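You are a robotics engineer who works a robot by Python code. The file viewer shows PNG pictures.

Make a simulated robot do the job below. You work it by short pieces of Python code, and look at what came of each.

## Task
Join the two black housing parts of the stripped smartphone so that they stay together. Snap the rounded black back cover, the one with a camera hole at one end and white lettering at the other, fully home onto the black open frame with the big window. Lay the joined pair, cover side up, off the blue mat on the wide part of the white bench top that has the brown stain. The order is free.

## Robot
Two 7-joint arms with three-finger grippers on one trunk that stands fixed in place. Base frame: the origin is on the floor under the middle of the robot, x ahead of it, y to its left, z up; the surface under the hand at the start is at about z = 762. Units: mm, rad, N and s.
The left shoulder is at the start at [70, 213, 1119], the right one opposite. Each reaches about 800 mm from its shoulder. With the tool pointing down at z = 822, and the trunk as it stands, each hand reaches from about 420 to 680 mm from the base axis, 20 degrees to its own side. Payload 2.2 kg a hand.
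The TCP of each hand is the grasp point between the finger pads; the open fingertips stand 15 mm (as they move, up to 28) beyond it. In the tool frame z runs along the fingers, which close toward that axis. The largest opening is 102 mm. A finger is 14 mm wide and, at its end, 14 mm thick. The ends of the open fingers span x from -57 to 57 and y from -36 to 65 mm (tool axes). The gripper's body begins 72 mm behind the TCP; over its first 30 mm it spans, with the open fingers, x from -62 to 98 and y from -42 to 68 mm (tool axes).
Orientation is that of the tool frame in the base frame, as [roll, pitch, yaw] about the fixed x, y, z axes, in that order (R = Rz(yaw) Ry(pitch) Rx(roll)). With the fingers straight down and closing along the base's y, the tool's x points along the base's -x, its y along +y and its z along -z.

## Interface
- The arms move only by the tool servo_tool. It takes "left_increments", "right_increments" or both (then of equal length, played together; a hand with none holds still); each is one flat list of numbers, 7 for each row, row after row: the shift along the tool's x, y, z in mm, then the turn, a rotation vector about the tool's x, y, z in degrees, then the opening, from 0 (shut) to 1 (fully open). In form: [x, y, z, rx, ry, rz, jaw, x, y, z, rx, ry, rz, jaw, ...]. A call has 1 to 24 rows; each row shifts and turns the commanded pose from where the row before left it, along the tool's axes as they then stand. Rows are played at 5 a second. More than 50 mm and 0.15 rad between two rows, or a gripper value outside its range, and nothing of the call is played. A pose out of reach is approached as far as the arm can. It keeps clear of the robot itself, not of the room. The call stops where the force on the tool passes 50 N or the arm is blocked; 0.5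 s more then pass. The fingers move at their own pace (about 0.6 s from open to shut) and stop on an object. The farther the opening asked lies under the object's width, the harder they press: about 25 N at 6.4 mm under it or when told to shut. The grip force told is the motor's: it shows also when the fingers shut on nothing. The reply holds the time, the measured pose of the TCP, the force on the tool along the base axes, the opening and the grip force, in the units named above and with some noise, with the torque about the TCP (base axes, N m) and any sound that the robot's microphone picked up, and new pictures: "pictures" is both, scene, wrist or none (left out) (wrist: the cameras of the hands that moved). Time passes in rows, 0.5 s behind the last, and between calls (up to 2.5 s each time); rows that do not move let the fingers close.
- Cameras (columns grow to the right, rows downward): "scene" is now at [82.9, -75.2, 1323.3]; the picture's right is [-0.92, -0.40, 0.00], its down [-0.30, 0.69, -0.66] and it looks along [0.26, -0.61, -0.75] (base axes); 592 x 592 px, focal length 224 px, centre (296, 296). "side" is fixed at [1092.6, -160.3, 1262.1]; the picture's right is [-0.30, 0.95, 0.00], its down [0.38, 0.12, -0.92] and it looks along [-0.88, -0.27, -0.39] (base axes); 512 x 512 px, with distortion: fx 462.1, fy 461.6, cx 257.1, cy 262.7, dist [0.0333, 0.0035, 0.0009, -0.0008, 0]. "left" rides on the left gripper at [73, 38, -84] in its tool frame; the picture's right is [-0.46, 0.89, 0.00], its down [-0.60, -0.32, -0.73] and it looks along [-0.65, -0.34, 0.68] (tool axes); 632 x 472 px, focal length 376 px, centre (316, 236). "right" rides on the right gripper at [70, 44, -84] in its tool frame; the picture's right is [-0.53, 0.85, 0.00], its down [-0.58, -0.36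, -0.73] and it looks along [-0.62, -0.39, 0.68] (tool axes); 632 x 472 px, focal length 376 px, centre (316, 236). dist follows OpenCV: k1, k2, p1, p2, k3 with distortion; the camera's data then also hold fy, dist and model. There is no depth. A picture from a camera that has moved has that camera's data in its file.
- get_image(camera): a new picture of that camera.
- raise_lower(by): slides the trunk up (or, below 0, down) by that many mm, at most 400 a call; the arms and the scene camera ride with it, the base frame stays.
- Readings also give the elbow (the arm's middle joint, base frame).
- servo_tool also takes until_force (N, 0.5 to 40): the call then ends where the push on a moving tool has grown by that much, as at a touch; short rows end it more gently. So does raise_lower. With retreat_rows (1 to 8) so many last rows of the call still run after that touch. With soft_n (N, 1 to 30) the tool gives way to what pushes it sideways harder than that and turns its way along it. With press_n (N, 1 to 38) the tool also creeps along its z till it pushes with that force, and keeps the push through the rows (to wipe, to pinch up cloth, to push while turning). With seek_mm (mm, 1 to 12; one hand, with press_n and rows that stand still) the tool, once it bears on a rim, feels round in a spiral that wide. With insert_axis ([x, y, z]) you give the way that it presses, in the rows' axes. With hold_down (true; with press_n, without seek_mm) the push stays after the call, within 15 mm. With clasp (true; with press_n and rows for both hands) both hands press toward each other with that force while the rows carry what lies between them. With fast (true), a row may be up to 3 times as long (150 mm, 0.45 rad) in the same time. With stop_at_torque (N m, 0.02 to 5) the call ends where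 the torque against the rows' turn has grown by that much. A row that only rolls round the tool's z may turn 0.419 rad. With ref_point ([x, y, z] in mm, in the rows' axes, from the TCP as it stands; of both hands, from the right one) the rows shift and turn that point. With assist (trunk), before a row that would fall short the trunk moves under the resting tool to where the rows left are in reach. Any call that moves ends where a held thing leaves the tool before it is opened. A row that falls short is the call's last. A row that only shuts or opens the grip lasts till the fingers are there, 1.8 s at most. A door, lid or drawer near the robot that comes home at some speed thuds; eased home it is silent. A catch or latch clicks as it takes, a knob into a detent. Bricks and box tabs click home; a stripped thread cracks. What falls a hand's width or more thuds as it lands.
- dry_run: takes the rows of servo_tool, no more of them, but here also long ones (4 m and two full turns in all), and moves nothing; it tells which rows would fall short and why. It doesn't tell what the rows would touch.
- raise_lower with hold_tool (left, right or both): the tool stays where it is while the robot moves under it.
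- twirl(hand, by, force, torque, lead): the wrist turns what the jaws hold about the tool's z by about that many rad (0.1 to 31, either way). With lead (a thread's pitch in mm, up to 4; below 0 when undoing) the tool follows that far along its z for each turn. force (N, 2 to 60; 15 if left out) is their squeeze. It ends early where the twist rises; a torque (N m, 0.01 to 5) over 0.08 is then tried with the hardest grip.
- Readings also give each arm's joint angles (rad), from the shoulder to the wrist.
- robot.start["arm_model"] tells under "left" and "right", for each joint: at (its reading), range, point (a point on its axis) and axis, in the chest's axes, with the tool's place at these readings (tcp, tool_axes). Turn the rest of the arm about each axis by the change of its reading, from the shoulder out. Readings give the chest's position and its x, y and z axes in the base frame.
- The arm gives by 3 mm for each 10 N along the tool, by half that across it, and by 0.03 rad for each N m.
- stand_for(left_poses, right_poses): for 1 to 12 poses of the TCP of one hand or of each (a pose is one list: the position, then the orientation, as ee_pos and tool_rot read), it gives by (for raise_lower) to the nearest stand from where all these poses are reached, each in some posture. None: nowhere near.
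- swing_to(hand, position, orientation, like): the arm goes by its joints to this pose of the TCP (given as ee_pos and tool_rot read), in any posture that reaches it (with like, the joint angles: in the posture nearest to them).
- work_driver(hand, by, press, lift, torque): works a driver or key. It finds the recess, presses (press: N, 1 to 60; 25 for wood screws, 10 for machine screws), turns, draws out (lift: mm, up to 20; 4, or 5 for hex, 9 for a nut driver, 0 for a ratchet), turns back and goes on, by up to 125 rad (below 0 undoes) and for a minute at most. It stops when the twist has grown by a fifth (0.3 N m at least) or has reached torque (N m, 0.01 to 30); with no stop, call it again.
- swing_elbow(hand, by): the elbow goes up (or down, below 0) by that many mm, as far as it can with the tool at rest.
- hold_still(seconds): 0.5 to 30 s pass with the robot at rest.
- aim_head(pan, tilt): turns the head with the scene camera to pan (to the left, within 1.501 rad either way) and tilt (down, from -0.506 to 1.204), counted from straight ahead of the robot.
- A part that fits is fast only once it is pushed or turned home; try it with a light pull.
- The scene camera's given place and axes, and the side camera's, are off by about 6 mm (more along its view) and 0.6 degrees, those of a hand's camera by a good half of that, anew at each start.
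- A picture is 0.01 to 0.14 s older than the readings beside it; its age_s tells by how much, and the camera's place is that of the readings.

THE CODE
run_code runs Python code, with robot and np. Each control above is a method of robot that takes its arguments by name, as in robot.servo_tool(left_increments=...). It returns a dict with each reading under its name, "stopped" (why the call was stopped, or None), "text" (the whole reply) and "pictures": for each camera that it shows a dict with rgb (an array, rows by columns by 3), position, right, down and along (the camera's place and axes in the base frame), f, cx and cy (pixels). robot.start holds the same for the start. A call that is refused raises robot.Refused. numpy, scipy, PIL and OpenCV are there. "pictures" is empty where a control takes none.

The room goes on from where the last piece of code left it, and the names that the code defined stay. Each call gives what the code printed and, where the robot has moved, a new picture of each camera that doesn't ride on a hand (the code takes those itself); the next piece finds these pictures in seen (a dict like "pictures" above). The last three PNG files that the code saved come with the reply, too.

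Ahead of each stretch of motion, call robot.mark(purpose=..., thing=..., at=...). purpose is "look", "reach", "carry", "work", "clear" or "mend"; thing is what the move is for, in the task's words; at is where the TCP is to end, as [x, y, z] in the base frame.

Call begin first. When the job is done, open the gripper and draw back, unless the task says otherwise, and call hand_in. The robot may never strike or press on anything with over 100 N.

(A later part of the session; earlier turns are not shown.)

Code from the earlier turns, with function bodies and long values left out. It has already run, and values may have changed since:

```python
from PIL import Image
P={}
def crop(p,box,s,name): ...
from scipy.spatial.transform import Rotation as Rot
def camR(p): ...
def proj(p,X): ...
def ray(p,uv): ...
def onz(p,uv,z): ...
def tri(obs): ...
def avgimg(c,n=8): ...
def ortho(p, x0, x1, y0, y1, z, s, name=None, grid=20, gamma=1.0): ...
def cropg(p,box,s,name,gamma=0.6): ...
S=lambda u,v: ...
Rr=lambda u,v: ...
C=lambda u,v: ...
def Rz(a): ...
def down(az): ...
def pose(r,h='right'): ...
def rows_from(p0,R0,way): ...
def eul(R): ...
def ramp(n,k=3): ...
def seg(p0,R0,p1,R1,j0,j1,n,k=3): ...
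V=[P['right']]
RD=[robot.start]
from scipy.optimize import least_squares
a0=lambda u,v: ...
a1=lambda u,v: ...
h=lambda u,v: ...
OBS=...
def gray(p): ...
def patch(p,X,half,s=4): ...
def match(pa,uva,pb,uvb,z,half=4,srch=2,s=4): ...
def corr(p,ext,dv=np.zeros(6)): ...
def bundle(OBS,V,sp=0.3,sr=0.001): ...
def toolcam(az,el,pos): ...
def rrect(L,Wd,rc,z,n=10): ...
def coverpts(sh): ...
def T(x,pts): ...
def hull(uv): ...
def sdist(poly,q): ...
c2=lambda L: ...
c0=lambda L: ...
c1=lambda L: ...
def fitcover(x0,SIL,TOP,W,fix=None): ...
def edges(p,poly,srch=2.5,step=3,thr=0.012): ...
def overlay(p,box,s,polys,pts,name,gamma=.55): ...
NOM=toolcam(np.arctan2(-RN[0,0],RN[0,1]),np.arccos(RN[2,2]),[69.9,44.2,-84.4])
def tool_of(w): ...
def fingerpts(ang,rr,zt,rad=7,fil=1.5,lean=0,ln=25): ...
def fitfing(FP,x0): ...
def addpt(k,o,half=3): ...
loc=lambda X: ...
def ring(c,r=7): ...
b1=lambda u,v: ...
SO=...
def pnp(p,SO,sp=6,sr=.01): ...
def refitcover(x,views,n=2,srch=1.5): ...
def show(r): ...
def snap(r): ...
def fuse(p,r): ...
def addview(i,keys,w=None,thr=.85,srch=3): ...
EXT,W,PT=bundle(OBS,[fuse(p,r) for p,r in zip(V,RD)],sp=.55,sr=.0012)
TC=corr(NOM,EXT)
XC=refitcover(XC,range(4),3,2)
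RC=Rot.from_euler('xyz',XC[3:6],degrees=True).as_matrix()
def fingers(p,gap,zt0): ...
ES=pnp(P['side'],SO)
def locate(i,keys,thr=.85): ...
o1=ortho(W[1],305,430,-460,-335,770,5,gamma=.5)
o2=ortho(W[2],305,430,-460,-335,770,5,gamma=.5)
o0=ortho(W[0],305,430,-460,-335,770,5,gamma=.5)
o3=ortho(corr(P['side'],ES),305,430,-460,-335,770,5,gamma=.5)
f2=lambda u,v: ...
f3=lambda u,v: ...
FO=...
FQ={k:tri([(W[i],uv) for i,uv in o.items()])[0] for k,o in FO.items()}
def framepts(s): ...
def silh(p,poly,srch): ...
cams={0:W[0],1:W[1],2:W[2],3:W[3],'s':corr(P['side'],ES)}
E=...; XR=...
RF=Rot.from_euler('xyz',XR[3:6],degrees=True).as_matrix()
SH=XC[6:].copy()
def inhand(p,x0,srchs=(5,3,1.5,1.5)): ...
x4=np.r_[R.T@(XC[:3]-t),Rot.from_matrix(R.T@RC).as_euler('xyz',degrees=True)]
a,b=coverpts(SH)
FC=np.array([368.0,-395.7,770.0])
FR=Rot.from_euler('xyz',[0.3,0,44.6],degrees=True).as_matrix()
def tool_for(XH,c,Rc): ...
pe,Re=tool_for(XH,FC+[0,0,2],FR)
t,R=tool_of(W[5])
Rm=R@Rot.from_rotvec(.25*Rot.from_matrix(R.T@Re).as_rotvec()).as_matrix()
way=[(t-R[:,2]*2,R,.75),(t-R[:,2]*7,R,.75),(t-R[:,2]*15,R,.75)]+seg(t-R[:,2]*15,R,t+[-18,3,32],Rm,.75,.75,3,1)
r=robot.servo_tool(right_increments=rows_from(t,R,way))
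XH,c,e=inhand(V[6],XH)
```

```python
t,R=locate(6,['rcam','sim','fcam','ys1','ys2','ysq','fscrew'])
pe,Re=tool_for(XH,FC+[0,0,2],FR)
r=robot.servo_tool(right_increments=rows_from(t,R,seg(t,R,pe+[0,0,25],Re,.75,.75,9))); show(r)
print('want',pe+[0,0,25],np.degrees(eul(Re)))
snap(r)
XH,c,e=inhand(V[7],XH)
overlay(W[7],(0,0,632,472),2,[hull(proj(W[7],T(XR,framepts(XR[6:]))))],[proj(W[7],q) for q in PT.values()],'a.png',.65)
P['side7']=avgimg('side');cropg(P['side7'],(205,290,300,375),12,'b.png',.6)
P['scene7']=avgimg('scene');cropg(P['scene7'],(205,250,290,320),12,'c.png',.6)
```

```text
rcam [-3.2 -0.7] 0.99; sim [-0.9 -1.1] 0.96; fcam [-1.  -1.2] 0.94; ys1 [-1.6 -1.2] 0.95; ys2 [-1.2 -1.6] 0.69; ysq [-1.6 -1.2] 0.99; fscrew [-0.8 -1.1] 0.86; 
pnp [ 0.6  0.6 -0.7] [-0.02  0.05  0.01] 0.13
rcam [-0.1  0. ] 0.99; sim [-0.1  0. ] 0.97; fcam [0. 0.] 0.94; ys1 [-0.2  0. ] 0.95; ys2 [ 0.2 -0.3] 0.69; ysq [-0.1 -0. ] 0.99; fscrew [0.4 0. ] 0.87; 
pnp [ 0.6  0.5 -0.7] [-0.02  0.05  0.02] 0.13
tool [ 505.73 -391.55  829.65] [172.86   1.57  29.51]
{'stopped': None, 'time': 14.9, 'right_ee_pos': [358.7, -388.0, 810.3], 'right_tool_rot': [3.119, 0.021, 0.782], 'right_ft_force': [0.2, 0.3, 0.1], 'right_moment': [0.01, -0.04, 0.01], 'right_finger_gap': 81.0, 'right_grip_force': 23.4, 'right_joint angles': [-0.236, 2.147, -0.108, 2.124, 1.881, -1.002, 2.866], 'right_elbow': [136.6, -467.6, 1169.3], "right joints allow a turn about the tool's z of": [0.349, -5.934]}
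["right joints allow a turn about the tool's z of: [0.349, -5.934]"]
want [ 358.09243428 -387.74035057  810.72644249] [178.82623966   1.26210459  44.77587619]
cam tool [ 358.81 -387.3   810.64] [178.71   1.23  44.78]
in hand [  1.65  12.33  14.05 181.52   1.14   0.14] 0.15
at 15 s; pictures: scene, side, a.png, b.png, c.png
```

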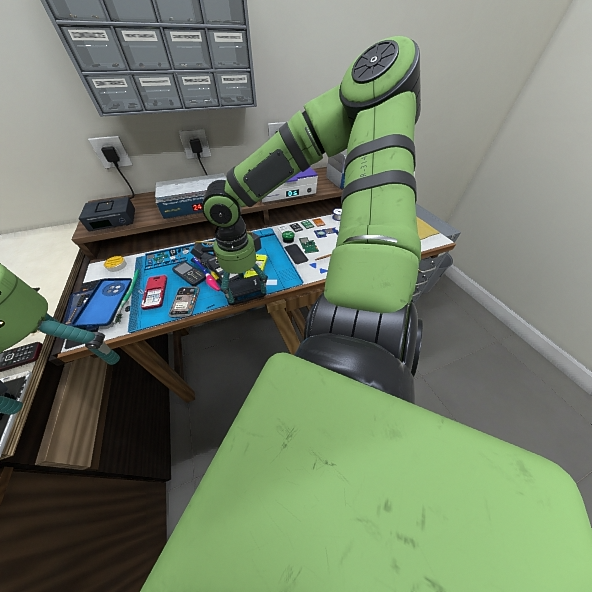

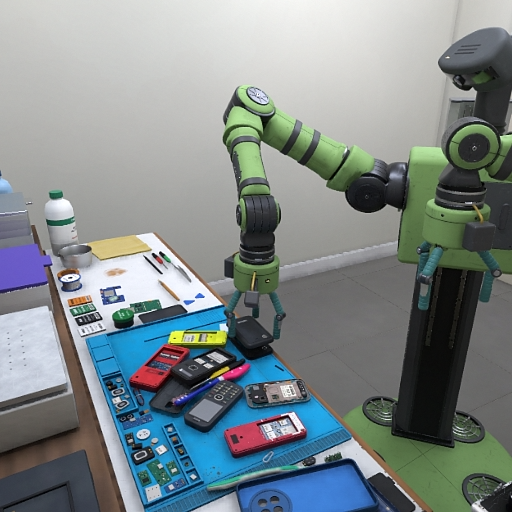

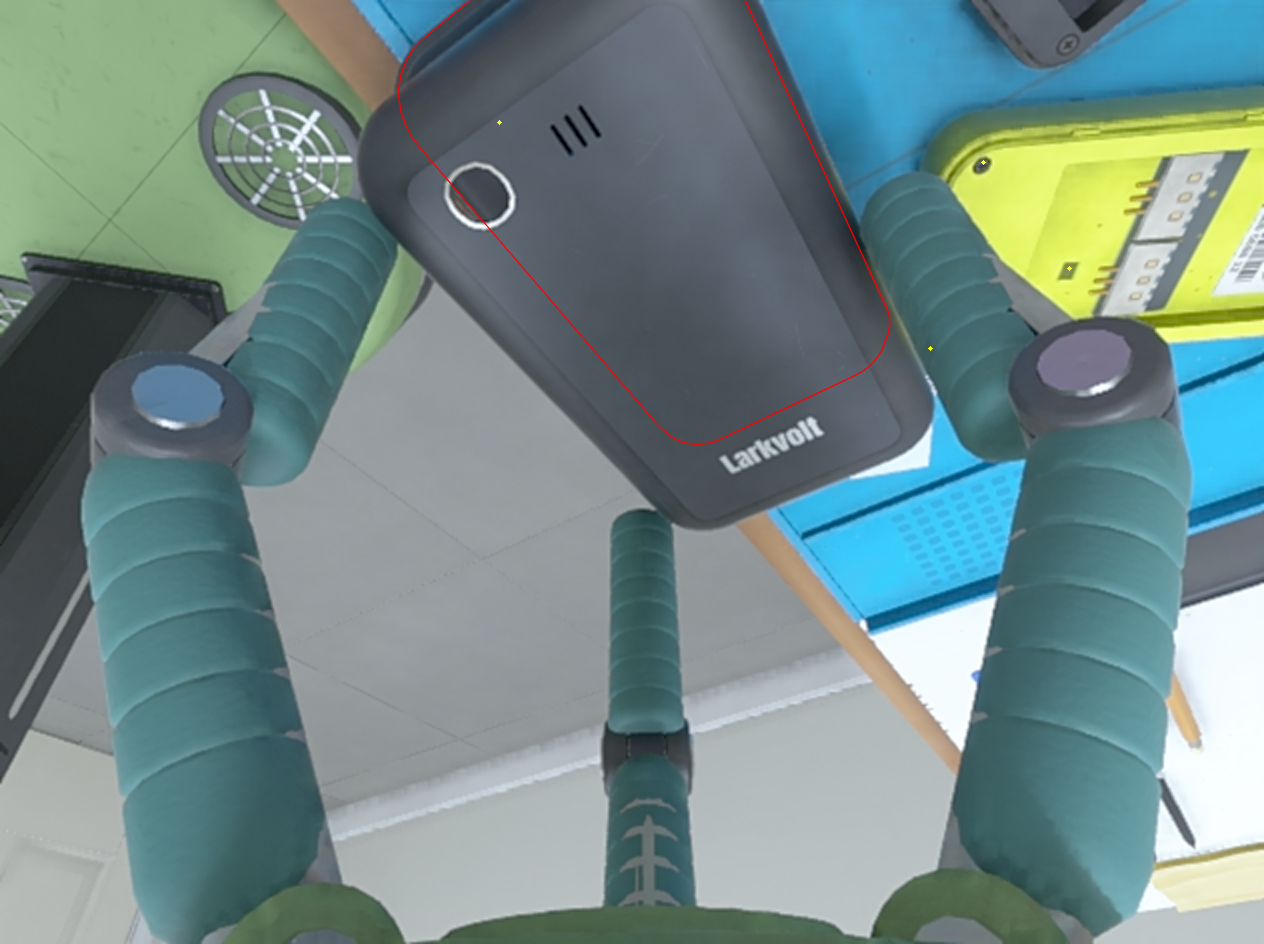

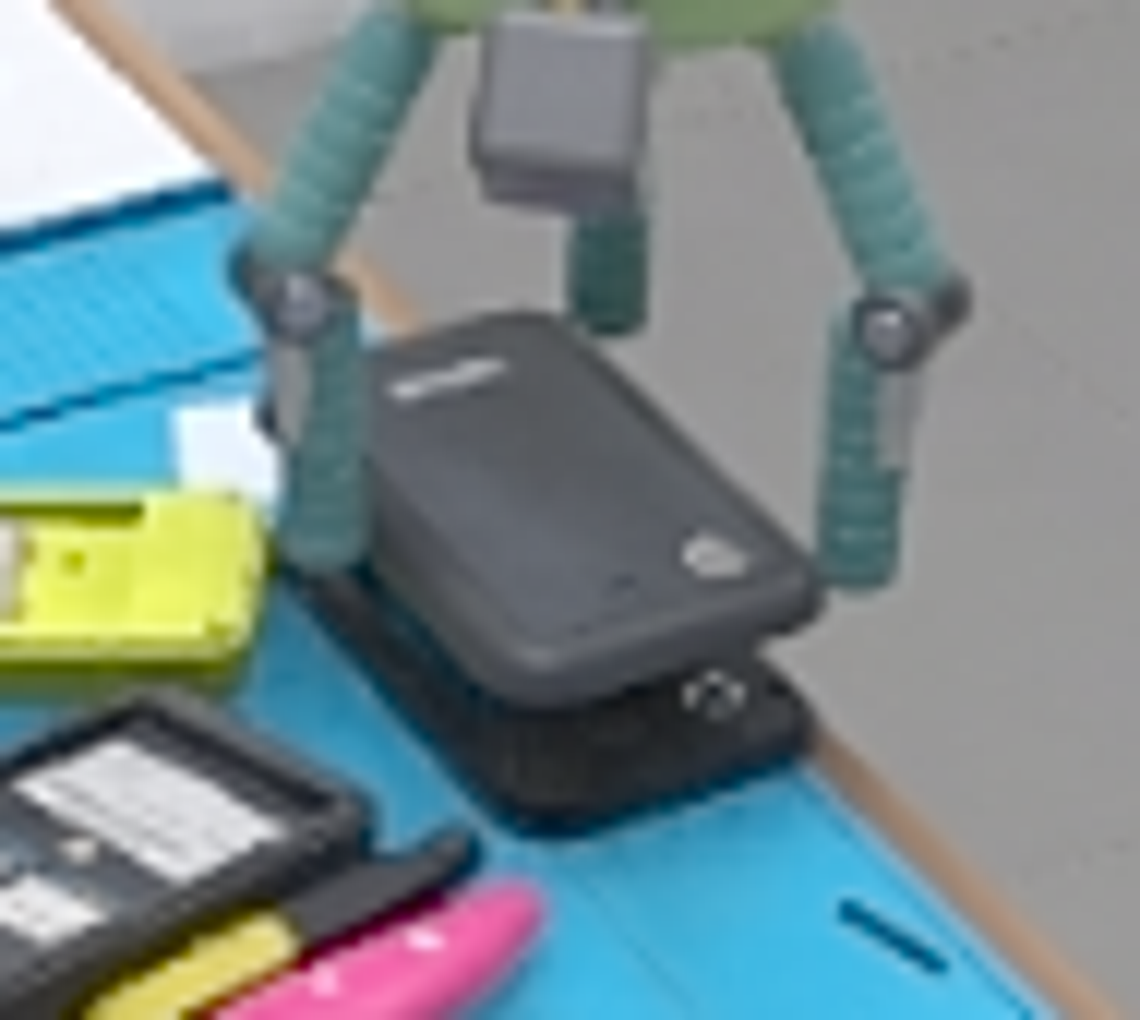

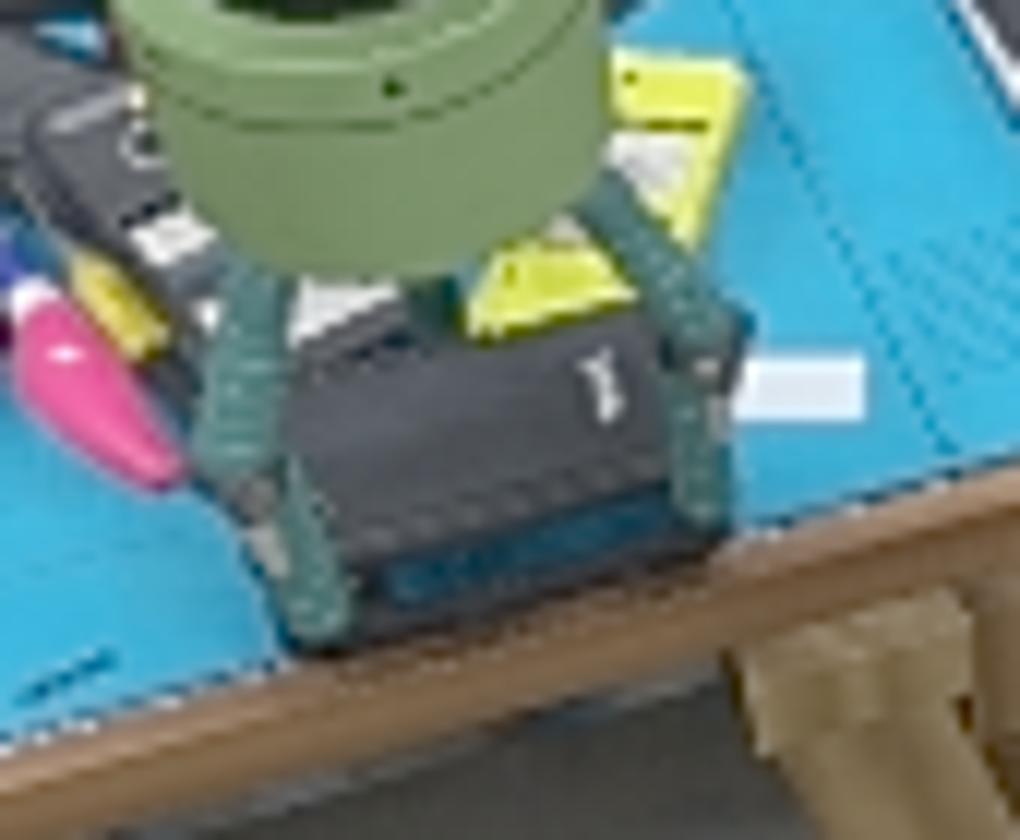

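```python
t,R=locate(7,['ys1','ysq'],thr=.7)
def newpt(k,i,uv,z,others,half=5,thr=.85):
    X=onz(W[i],uv,z); o={i:np.array(uv)}
    for j in others:
        u0=proj(W[j],X)
        if not(8<u0[0]<624 and 8<u0[1]<464): continue
        u,c=match(W[i],uv,W[j],u0,z,half=half,srch=3)
        if c>thr: o[j]=u
    if len(o)>1:
        OBS[k]=o; X,e=tri([(W[j],u) for j,u in o.items()]); PT[k]=X; print(k,X,list(o),np.abs(e).max())
newpt('ysim',7,h(1143,198),771,[0,1,2,6],half=4)
newpt('ysim2',7,h(1104,292),771,[0,1,2,6],half=3)
newpt('paper',7,h(930,467),763,[1,2,6],half=4)
newpt('mline',7,h(803,538),763,[1,2,6],half=5)
newpt('mcorner',7,h(866,630),763,[1,2,6],half=6)
newpt('mgrid',7,h(935,580),763,[1,2,6],half=9,thr=.7)
newpt('bscrew',7,h(1068,45),774,[0,1,2],half=4,thr=.8)
newpt('stick',7,h(1197,742),765,[6],half=8,thr=.8)
for k in ['fs2','fs3','fs4','fs5']: OBS[k]=FO[k]
OBS.pop('stick',None); OBS.pop('bscrew',None)
import time; t0=time.time()
EXT,W,PT=bundle(OBS,[fuse(p,r) for p,r in zip(V,RD)],sp=.55,sr=.0012); TC=corr(NOM,EXT); print(time.time()-t0)
XC=refitcover(XC,range(5),3,2); SH=XC[6:].copy(); ES=pnp(P['side'],SO)
XH,c,e=inhand(V[6],XH); XH,c,e=inhand(V[7],XH,(2,1.5))
cams={0:W[0],1:W[1],2:W[2],3:W[3],6:W[6],7:W[7],'s':corr(P['side'],ES)}
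for srch in(3,2,1.5):
    E={i:silh(c,hull(proj(c,T(XR,framepts(XR[6:])))),srch) for i,c in cams.items()}
    E[7]=E[7][(E[7][:,1]<44)&(E[7][:,0]<240)]
    def res(x):
        return np.concatenate([(x[6:]-[103.3,59.4,12,7,1.5,1.5,.5])/[2,2,1,1,1,.5,.3]*.4,x[3:5]/.3]+[sdist(hull(proj(cams[i],T(x,framepts(x[6:])))),q)-.15 for i,q in E.items() if len(q)])
    s=least_squares(res,XR,loss='cauchy',f_scale=.4); XR=s.x; print(XR.round(2),np.sqrt(np.mean(s.fun**2)).round(2),len(E[7]))
RF=Rot.from_euler('xyz',XR[3:6],degrees=True).as_matrix()
for k in ['fscrew','fs2','fs3','fs4','fs5','fcam','paper','mgrid']: print(k,PT[k].round(1),(RF.T@(PT[k]-XR[:3])).round(1))
RC=Rot.from_euler('xyz',XC[3:6],degrees=True).as_matrix(); print('hole',loc(PT['hole']))
def coverpose(i,XH):
    t,R=tool_of(W[i]); x=np.r_[t+R@XH[:3],Rot.from_matrix(R@Rot.from_euler('xyz',XH[3:],degrees=True).as_matrix()).as_euler('xyz',degrees=True)]
    print('cover',x.round(2),'rel frame',(Rz(XR[5]).T@(x[:3]-XR[:3])).round(2)); return x
x=coverpose(7,XH); a,b=coverpts(SH)
overlay(W[7],(170,0,290,90),10,[hull(proj(W[7],T(XR,framepts(XR[6:]))))],E[7],'a.png',.5)
cs=corr(P['side7'],ES); overlay(cs,(215,305,290,370),15,[hull(proj(cs,T(x,a))),hull(proj(cs,T(XR,framepts(XR[6:]))))],[],'b.png',.6)
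```

```text
ys1 [0.3 0.5] 0.96; ysq [0.4 0.2] 0.97; 
pnp [-0.1 -0.1 -0.1] [ 0.   -0.02  0.01] 0.08
ys1 [-0.   0.1] 0.97; ysq [ 0.1 -0.1] 0.97; 
pnp [-0.1 -0.1 -0.1] [ 0.   -0.02  0.01] 0.08
tool [ 358.85 -387.48  810.43] [178.71   1.21  44.78]
ysim [ 395.4 -474.4  771.6] [7, 1, 2, 6] 0.1
ysim2 [ 376.5 -480.8  771.5] [7, 1, 2, 6] 0.2
paper [ 315.2 -479.3  762.7] [7, 1, 2, 6] 0.1
mline [ 281.9 -456.6  763.5] [7, 1, 2, 6] 0.2
mgrid [ 266.9 -507.6  762.3] [7, 1, 2, 6] 0.1
bscrew [ 415.7 -442.4  775.4] [7, 1] 0.9
stick [ 168.4 -694.   762.9] [7, 6] 0.0
rms px 0.08691499354759168 
ext [-1.09  1.15  0.11] [0.23 0.33 0.41] sd [0.65 1.69 1.64] [0.1  0.15 0.16] pt sd [0.41 0.44 2.35]
[[-0.01 -0.03 -0.39  0.01  0.01 -0.07]
 [ 0.4   0.09  0.38  0.03 -0.04  0.01]
 [-0.22 -0.12 -0.43  0.01  0.02  0.06]
 [-0.85  0.31  0.47 -0.03  0.03 -0.04]
 [ 0.3   0.18 -0.61  0.02 -0.02  0.01]
 [ 0.37 -0.07 -0.36 -0.01 -0.02  0.01]
 [-0.12 -0.4   1.11 -0.03  0.03  0.01]
 [-0.    0.03  0.07 -0.    0.01 -0.  ]]
0.7767198085784912
[ 530.4  -407.71  789.18   -9.16    1.02   24.51  103.25   59.41   11.92
    6.61    7.14    7.79] rms 0.62 1569
[ 530.4  -407.71  789.17   -9.14    1.03   24.51  103.25   59.4    11.92
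    6.61    7.06    7.79] rms 0.61 1571
[ 530.4  -407.71  789.18   -9.14    1.03   24.51  103.25   59.4    11.93
    6.62    7.05    7.79] rms 0.61 1572
pnp [1.1 1.3 2.2] [-0.13  0.29  0.26] 0.17
in hand [  1.82  12.31  14.41 181.4    1.17   0.11] 0.1
in hand [  1.76  12.31  14.48 181.4    1.09   0.07] 0.11
[ 368.19 -395.82  769.53    1.14   -0.04   44.82  102.94   57.22   11.68
    6.16    2.5     1.24    0.34] 0.56 25
[ 368.21 -395.79  769.53    1.13   -0.02   44.81  102.87   57.22   11.7
    6.15    2.5     1.25    0.29] 0.25 25
[ 368.23 -395.8   769.52    1.15   -0.03   44.81  102.85   57.18   11.67
    6.14    2.49    1.28    0.26] 0.25 25
fscrew [ 412.  -383.6  769.6] [ 39.6 -22.1   0.5]
fs2 [ 380.3 -351.8  770.6] [39.6 22.7  0.6]
fs3 [ 323.1 -408.   770.2] [-40.6  23.1   0.2]
fs4 [ 355.5 -439.7  769.8] [-40.  -22.1   0.7]
fs5 [ 382.8 -416.6  769.5] [ -4.3 -25.    0.5]
fcam [ 385.3 -360.9  770.8] [36.8 12.7  1. ]
paper [ 315.4 -479.2  762.6] [-96.3 -22.1  -6.4]
mgrid [ 267.3 -507.5  762.3] [-150.3   -8.3   -7. ]
hole [37.1 13.2 -0.4]
cover [ 368.67 -395.56  796.32    0.11    0.13   44.75] rel frame [ 0.49 -0.15 26.8 ]
at 15 s; pictures: a.png, b.png
```

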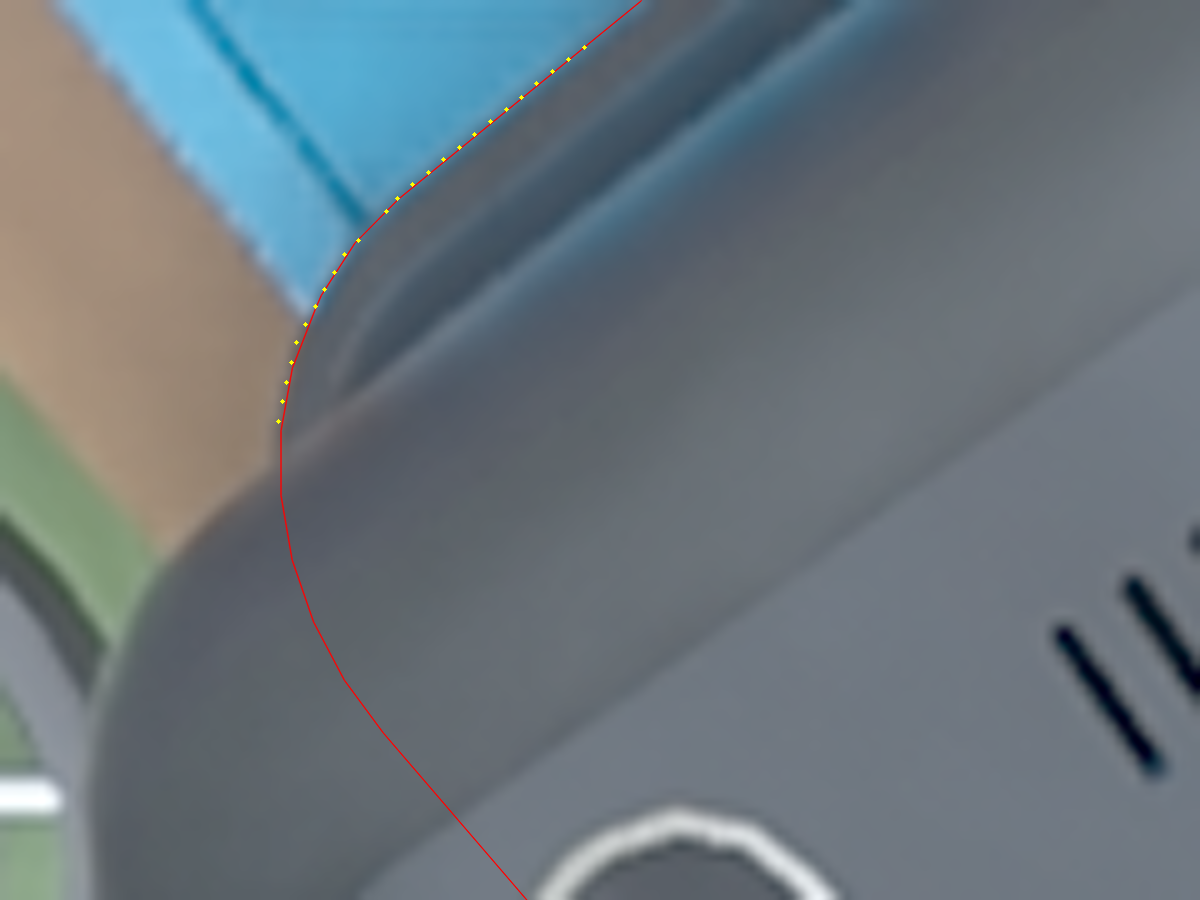

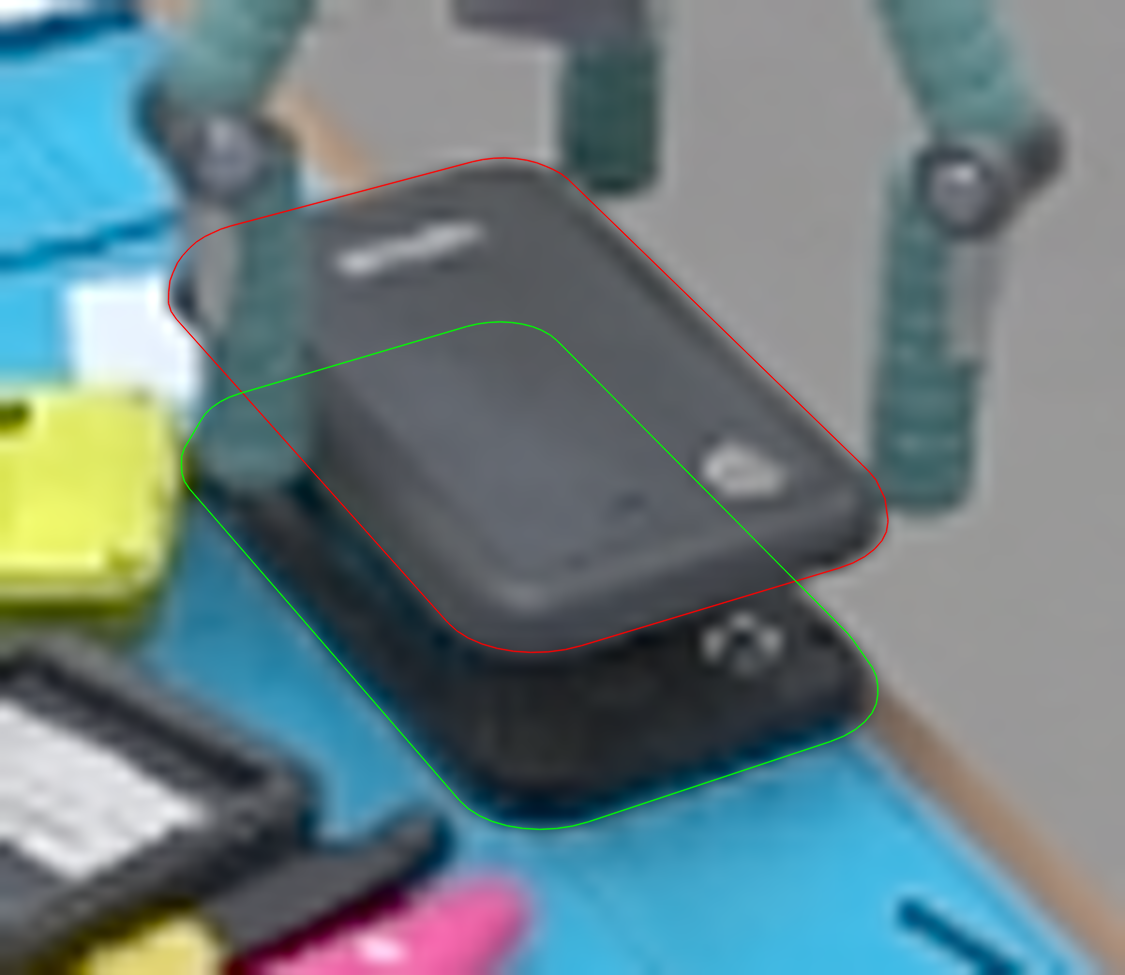

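```python
FC=XR[:3]+RF@[-.25,.05,.5]; FR=Rot.from_euler('xyz',[0.9,0,44.75],degrees=True).as_matrix()
t,R=tool_of(W[7]); p1,R1=tool_for(XH,FC+[0,0,8.5],FR)
way=seg(t,R,p1+[0,0,8],R1,.75,.75,2,1)+seg(p1+[0,0,8],R1,p1,R1,.75,.75,4,1)
r=robot.servo_tool(right_increments=rows_from(t,R,way),until_force=3); show(r)
print('want',p1,np.degrees(eul(R1)))
snap(r); t,R=locate(8,['ys1','ysq','ysim','ysim2','paper','mline','mgrid'],thr=.85)
XH,c,e=inhand(V[8],XH,(2,1.5)); x=coverpose(8,XH)
overlay(W[8],(0,0,632,472),2,[hull(proj(W[8],T(XR,framepts(XR[6:]))))],[proj(W[8],q) for q in PT.values()],'a.png',.65)
P['side8']=avgimg('side');cropg(P['side8'],(215,305,290,370),15,'b.png',.5)
```

```text
{'stopped': "stopped in row 6 (right hand): the force on the tool changed by as much as was asked; the commanded pose now lies on the row's line, as far along as the tool got", 'time': 16.9, 'right_ee_pos': [357.5, -388.3, 795.6], 'right_tool_rot': [3.132, 0.023, 0.783], 'right_ft_force': [1.1, -0.2, 1.7], 'right_moment': [-0.09, -0.01, 0.01], 'right_finger_gap': 80.9, 'right_grip_force': 23.8, 'right_joint angles': [-0.279, 2.129, -0.103, 2.114, 1.864, -0.983, 2.866], 'right_elbow': [142.3, -472.0, 1162.4], "right joints allow a turn about the tool's z of": [0.349, -5.934]}
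["right joints allow a turn about the tool's z of: [0.349, -5.934]", "stopped in row 6 (right hand): the force on the tool changed by as much as was asked; the commanded pose now lies on the row's line, as far along as the tool got"]
want [ 358.19966725 -388.17312631  792.92600965] [179.50132321   1.0954953   44.80835017]
cam tool [ 357.55 -388.78  796.73] [179.46   1.25  44.89]
ys1 [-0.5 -0.8] 0.95; ysq [ 1.2 -3.5] 0.63; ysim [-0.9 -0.9] 0.93; ysim2 [-2.7  5.6] 0.55; paper [-0.2 -1.4] 0.99; mline [ 0.1 -1. ] 0.97; mgrid [-0.6 -1.1] 0.94; 
pnp [-0.2  0.4 -0.6] [-0.04  0.03  0.01] 0.16
ys1 [-0.   0.1] 0.95; ysq [ 1.8 -2.5] 0.64; ysim [ 0.1 -0.1] 0.93; ysim2 [0. 0.] 0.0; paper [ 0.  -0.2] 0.99; mline [-0.1  0.2] 0.97; mgrid [-0.3  0.1] 0.94; 
pnp [-0.1  0.3 -0.4] [-0.05  0.03  0.01] 0.13
tool [ 357.53 -388.46  796.76] [179.46   1.34  44.89]
in hand [  1.77  12.32  14.46 181.37   1.09   0.07] 0.12
cover [ 367.33 -396.26  782.37    0.82    0.25   44.83] rel frame [-0.96  0.3  12.85]
at 17 s; pictures: scene, side, a.png, b.png
```

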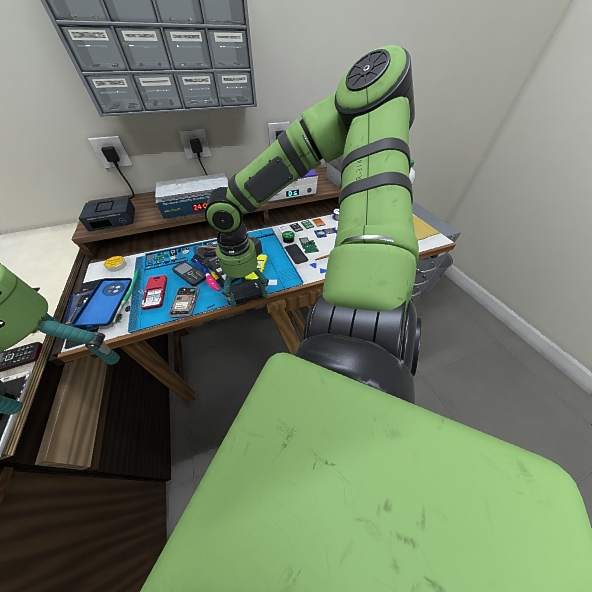

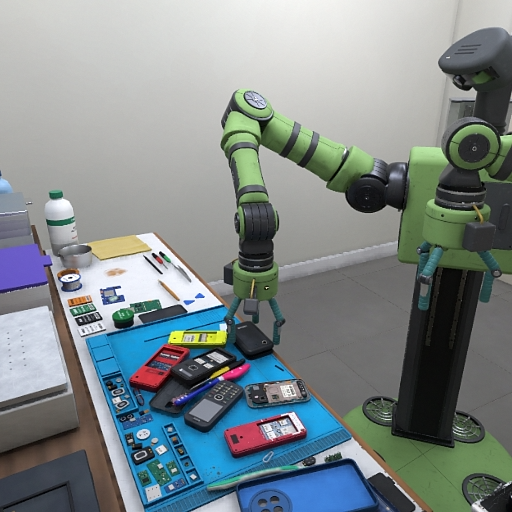

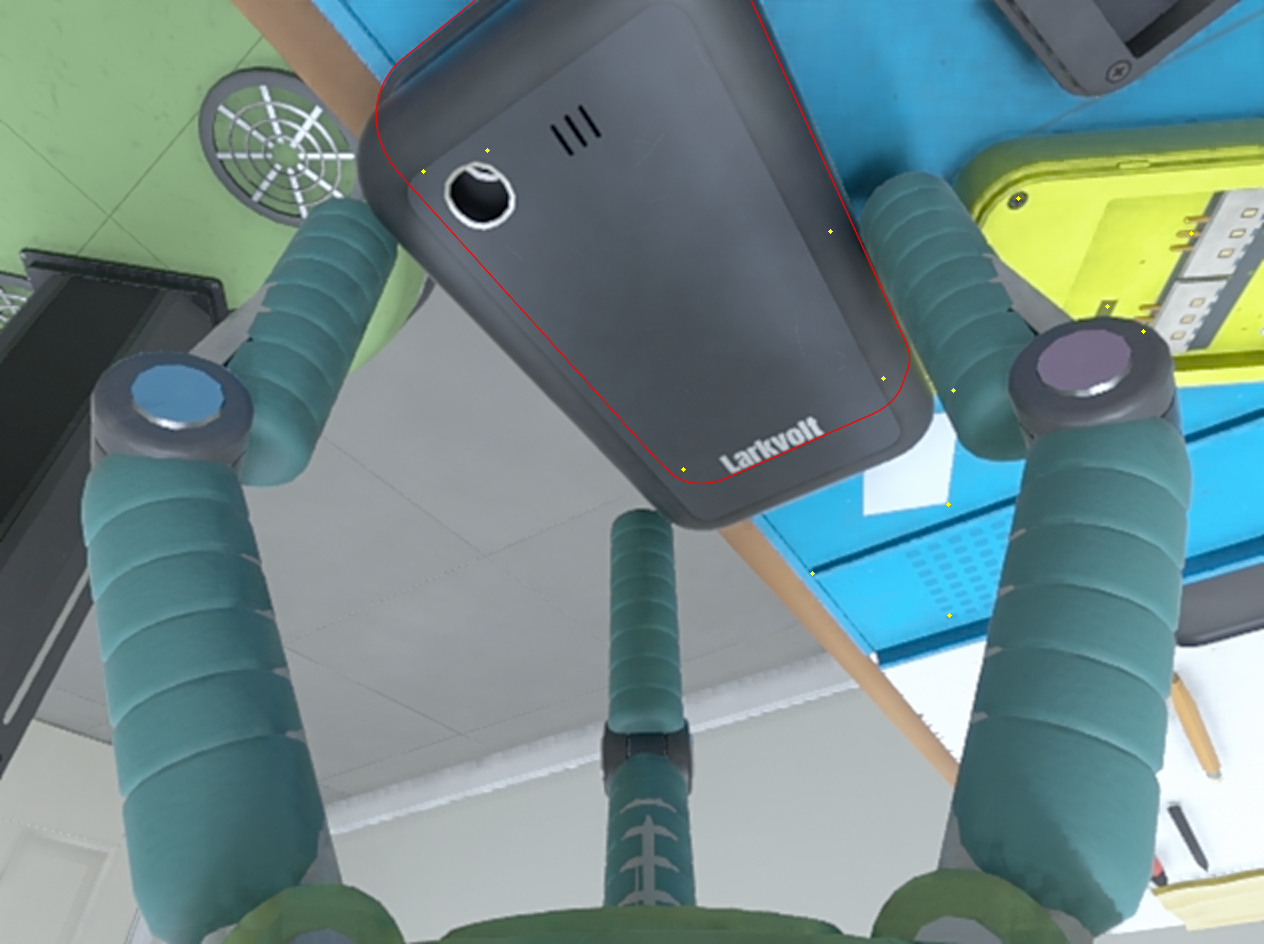

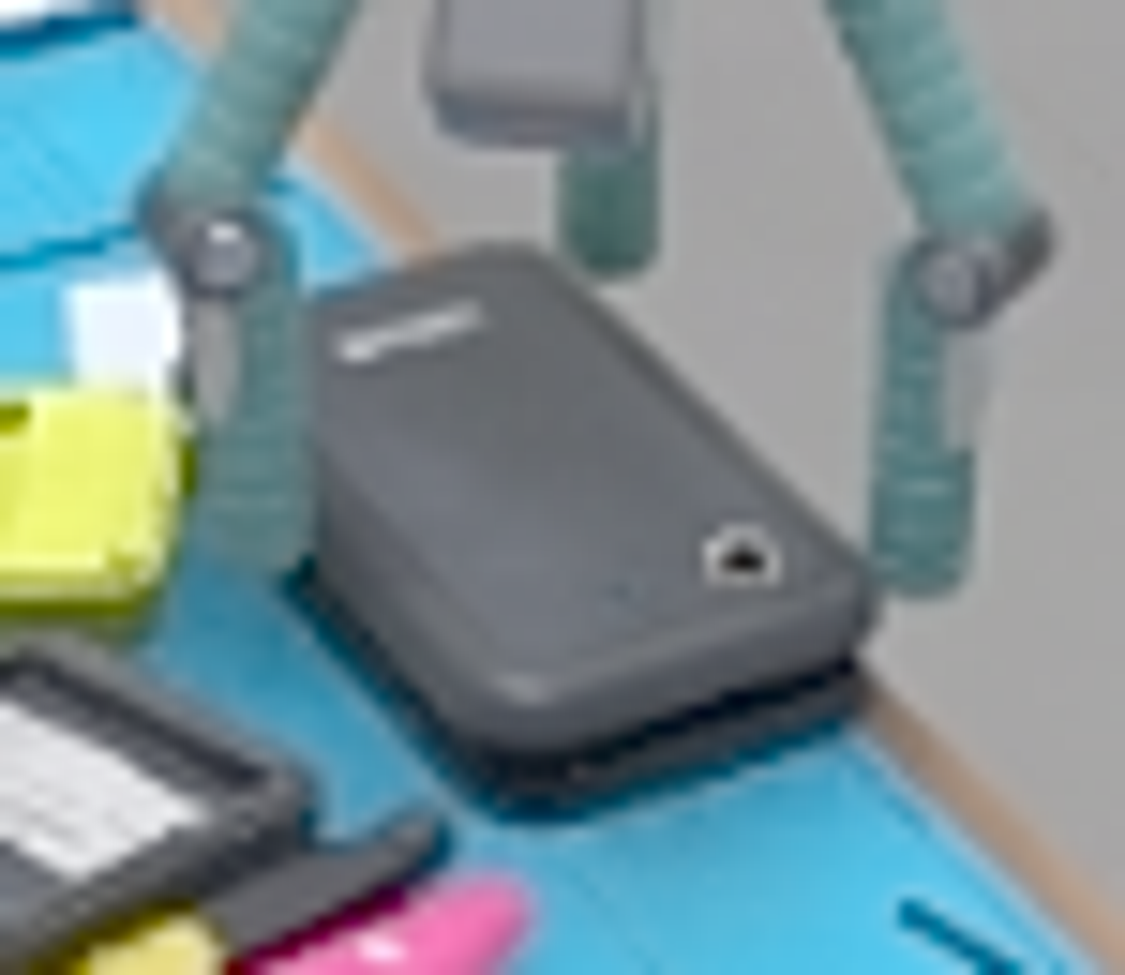

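```python
t,R=tool_of(W[8]); p1,R1=tool_for(XH,FC+[0,0,8.7],FR)
t0=t+[0,0,-.5]   # commanded pose lies about 0.5 mm deeper under this push
side=np.array([-.2,2.6,0])
way=[(t+side*.5+[0,0,.3],R,.75),(t+side+[0,0,.2],R1,.75),(t+side+[0,0,-1.2],R1,.75),(t+side+[0,0,-2.8],R1,.75),(p1+side*.5,R1,.75),(p1,R1,.75)]
r=robot.servo_tool(right_increments=rows_from(t0,R,way),until_force=4); show(r)
print('want',p1,np.degrees(eul(R1)))
snap(r); t,R=locate(9,['paper','mline','mgrid'],thr=.85); addview(9,['ys1','ysim'],thr=2)
XH,c,e=inhand(V[9],XH,(2,1.5)); x=coverpose(9,XH)
overlay(W[9],(0,0,632,472),2,[hull(proj(W[9],T(XR,framepts(XR[6:]))))],[proj(W[9],q) for q in PT.values()],'a.png',.65)
P['side9']=avgimg('side');cropg(P['side9'],(215,305,290,370),15,'b.png',.5)
overlay(W[9],(170,0,290,125),9,[hull(proj(W[9],T(XR,framepts(XR[6:])))),proj(W[9],ring(PT['fcam'],4.7)),proj(W[9],ring(PT['fcam'],2.7))],[],'c.png',.5)
```

```text
{'stopped': "stopped in row 5 (right hand): the force on the tool changed by as much as was asked; the commanded pose now lies on the row's line, as far along as the tool got", 'time': 18.4, 'right_ee_pos': [357.5, -385.0, 796.9], 'right_tool_rot': [3.129, 0.027, 0.784], 'right_ft_force': [0.2, 0.8, 3.3], 'right_moment': [-0.22, 0.02, 0.0], 'right_finger_gap': 80.9, 'right_grip_force': 23.9, 'right_joint angles': [-0.29, 2.135, -0.094, 2.119, 1.859, -0.979, 2.878], 'right_elbow': [144.1, -472.4, 1164.1], "right joints allow a turn about the tool's z of": [0.349, -5.934]}
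["right joints allow a turn about the tool's z of: [0.349, -5.934]", "stopped in row 5 (right hand): the force on the tool changed by as much as was asked; the commanded pose now lies on the row's line, as far along as the tool got"]
want [ 358.19320789 -388.18143694  793.11582665] [179.53195425   1.08955974  44.81428309]
cam tool [ 356.75 -385.78  796.87] [179.36   1.5   44.77]
paper [-1.7  1. ] 0.99; mline [-1.6  1.1] 0.98; mgrid [-1.9  1.2] 0.94; 
pnp [ 0.7 -0.4 -0. ] [ 0.04  0.06 -0.04] 0.16
paper [ 0.1 -0.1] 0.99; mline [-0.  0.] 0.98; mgrid [-0.2  0.2] 0.95; 
pnp [ 0.7 -0.4  0. ] [ 0.03  0.06 -0.04] 0.13
tool [ 357.64 -386.12  796.54] [179.29   1.5   44.91]
ys1 [0.1 0. ] 0.96; ysim [ 0.1 -0.1] 0.92; 
in hand [  1.76  12.31  14.5  181.41   1.06   0.06] 0.12
cover [ 367.43 -393.98  782.16    0.7     0.44   44.87] rel frame [ 0.71  1.85 12.64]
at 18 s; pictures: scene, side, a.png, b.png, c.png
```

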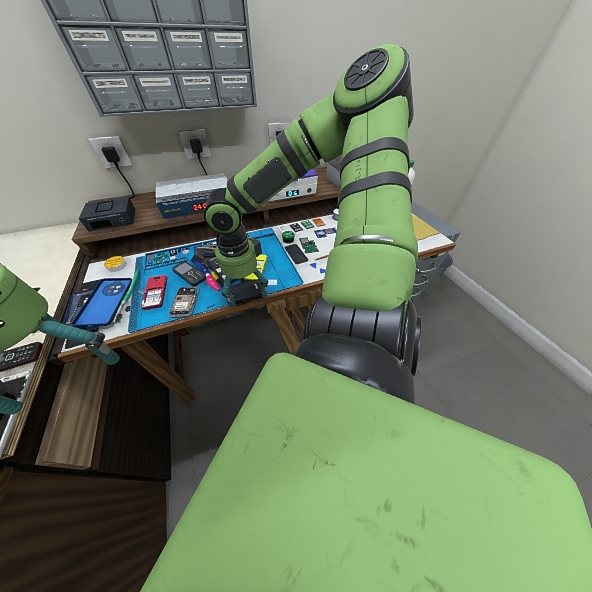

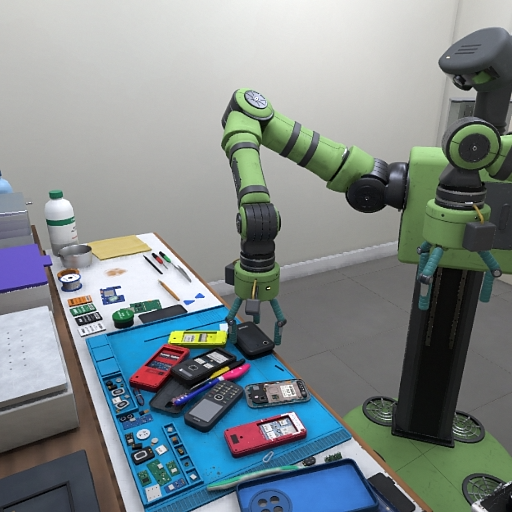

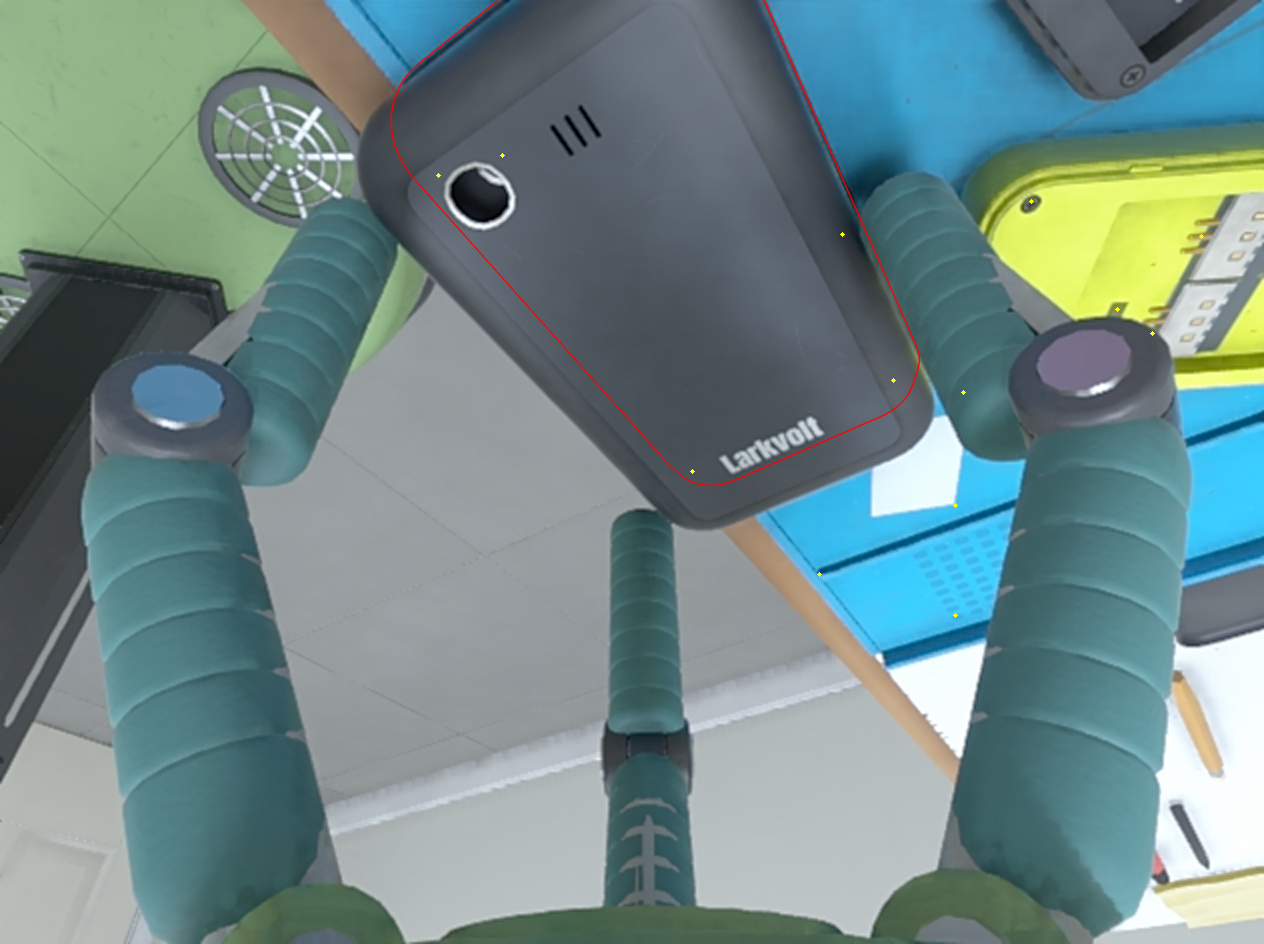

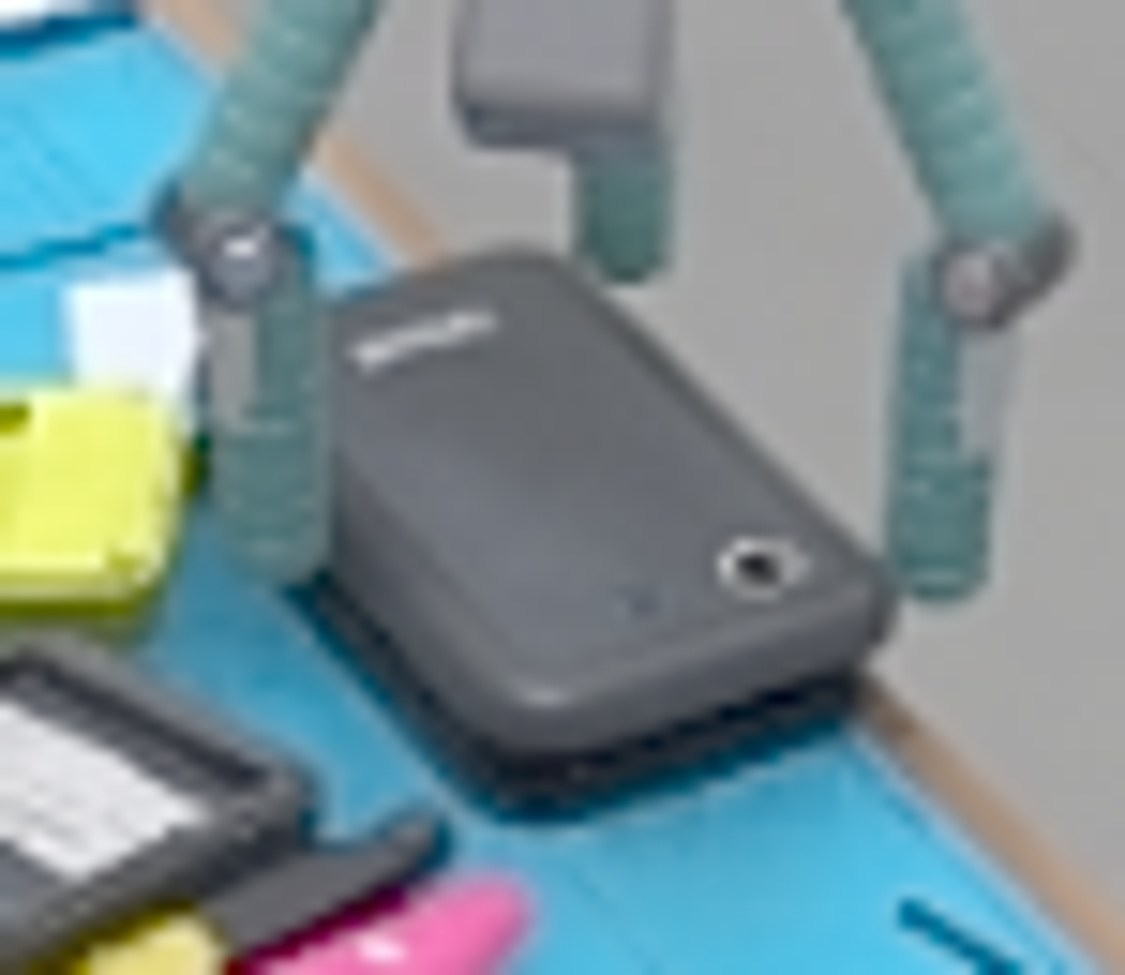

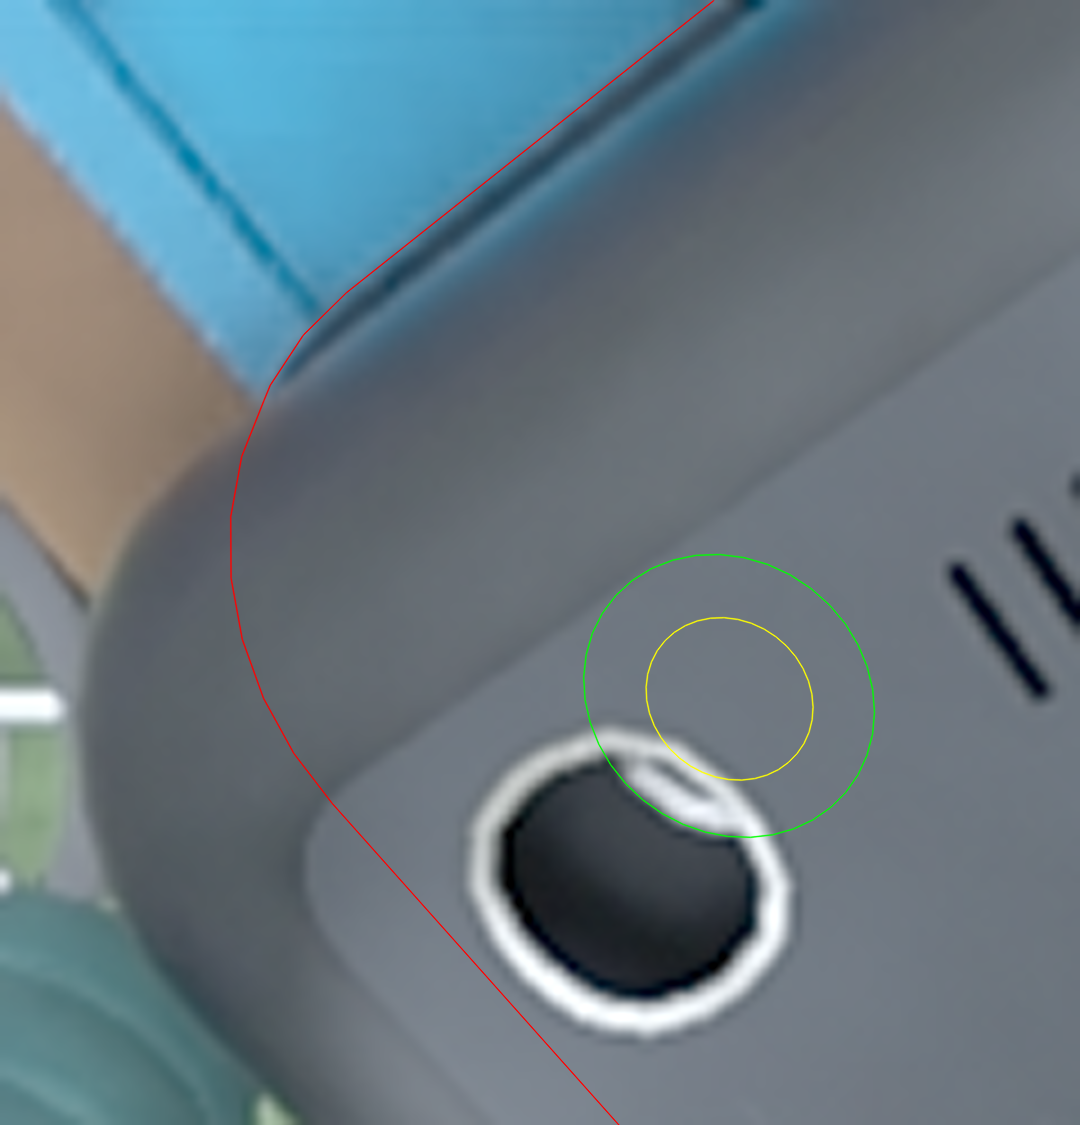

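```python
t,R=tool_of(W[9]); p1,R1=tool_for(XH,FC+[0,0,9.0],FR)
t0=t+[0,0,-1.0]; v=FR[:,1]*[1,1,0]; u=FR[:,0]
off=v*6.5+u*1.0
way=[(t+v*1+[0,0,1],R1,.75),(p1+off+[0,0,4.2],R1,.75),(p1+off+[0,0,2],R1,.75),(p1+off,R1,.75),(p1+off*.8,R1,.75),(p1+off*.4,R1,.75),(p1,R1,.75),(p1-v*.8,R1,.75)]
r=robot.servo_tool(right_increments=rows_from(t0,R1,way),until_force=4); show(r)
print('want',p1-v*.8,np.degrees(eul(R1)))
snap(r); i=len(W)-1; t,R=locate(i,['paper','mline','mgrid'],thr=.85); addview(i,['ys1','ysim'],thr=2,srch=5)
XH,c,e=inhand(V[i],XH,(2,1.5)); x=coverpose(i,XH)
def views(i):
    overlay(W[i],(0,0,632,472),2,[hull(proj(W[i],T(XR,framepts(XR[6:]))))],[proj(W[i],q) for q in PT.values()],'a.png',.65)
    P['side%d'%i]=avgimg('side');cropg(P['side%d'%i],(215,305,290,370),15,'b.png',.5)
    overlay(W[i],(170,0,290,125),9,[hull(proj(W[i],T(XR,framepts(XR[6:])))),proj(W[i],ring(PT['fcam'],4.7)),proj(W[i],ring(PT['fcam'],2.7))],[],'c.png',.5)
views(i)
```

```text
{'stopped': None, 'time': 20.6, 'right_ee_pos': [358.6, -387.0, 791.9], 'right_tool_rot': [3.134, 0.015, 0.782], 'right_ft_force': [-0.8, 0.4, -0.6], 'right_moment': [0.0, 0.0, -0.03], 'right_finger_gap': 80.9, 'right_grip_force': 23.8, 'right_joint angles': [-0.293, 2.119, -0.099, 2.11, 1.854, -0.972, 2.868], 'right_elbow': [144.0, -473.1, 1158.9], "right joints allow a turn about the tool's z of": [0.349, -5.934]}
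["right joints allow a turn about the tool's z of: [0.349, -5.934]"]
want [ 358.76103162 -388.73828242  793.44036344] [179.49091201   1.0599485   44.79902275]
cam tool [ 358.49 -387.98  791.96] [179.62   0.85  44.88]
paper [-1.6 -0.6] 0.99; mline [-1.3 -0.2] 0.97; mgrid [-1.6 -0.4] 0.96; 
pnp [ 0.5  0.1 -0.3] [-0.    0.05  0.  ] 0.14
paper [ 0.1 -0.2] 0.99; mline [0.3 0.1] 0.97; mgrid [-0.2 -0. ] 0.96; 
pnp [ 0.4  0.1 -0.4] [-0.    0.05  0.  ] 0.14
tool [ 358.81 -387.95  792.3 ] [179.56   0.88  44.88]
ys1 [12.7 -5.4] 0.94; ysim [8.3 2.7] 0.89; 
in hand [  1.72  12.28  14.58 181.55   1.02   0.08] 0.12
cover [ 368.62 -395.68  777.79    1.12   -0.14   44.8 ] rel frame [ 0.36 -0.19  8.26]
at 21 s; pictures: scene, side, a.png, b.png, c.png
```

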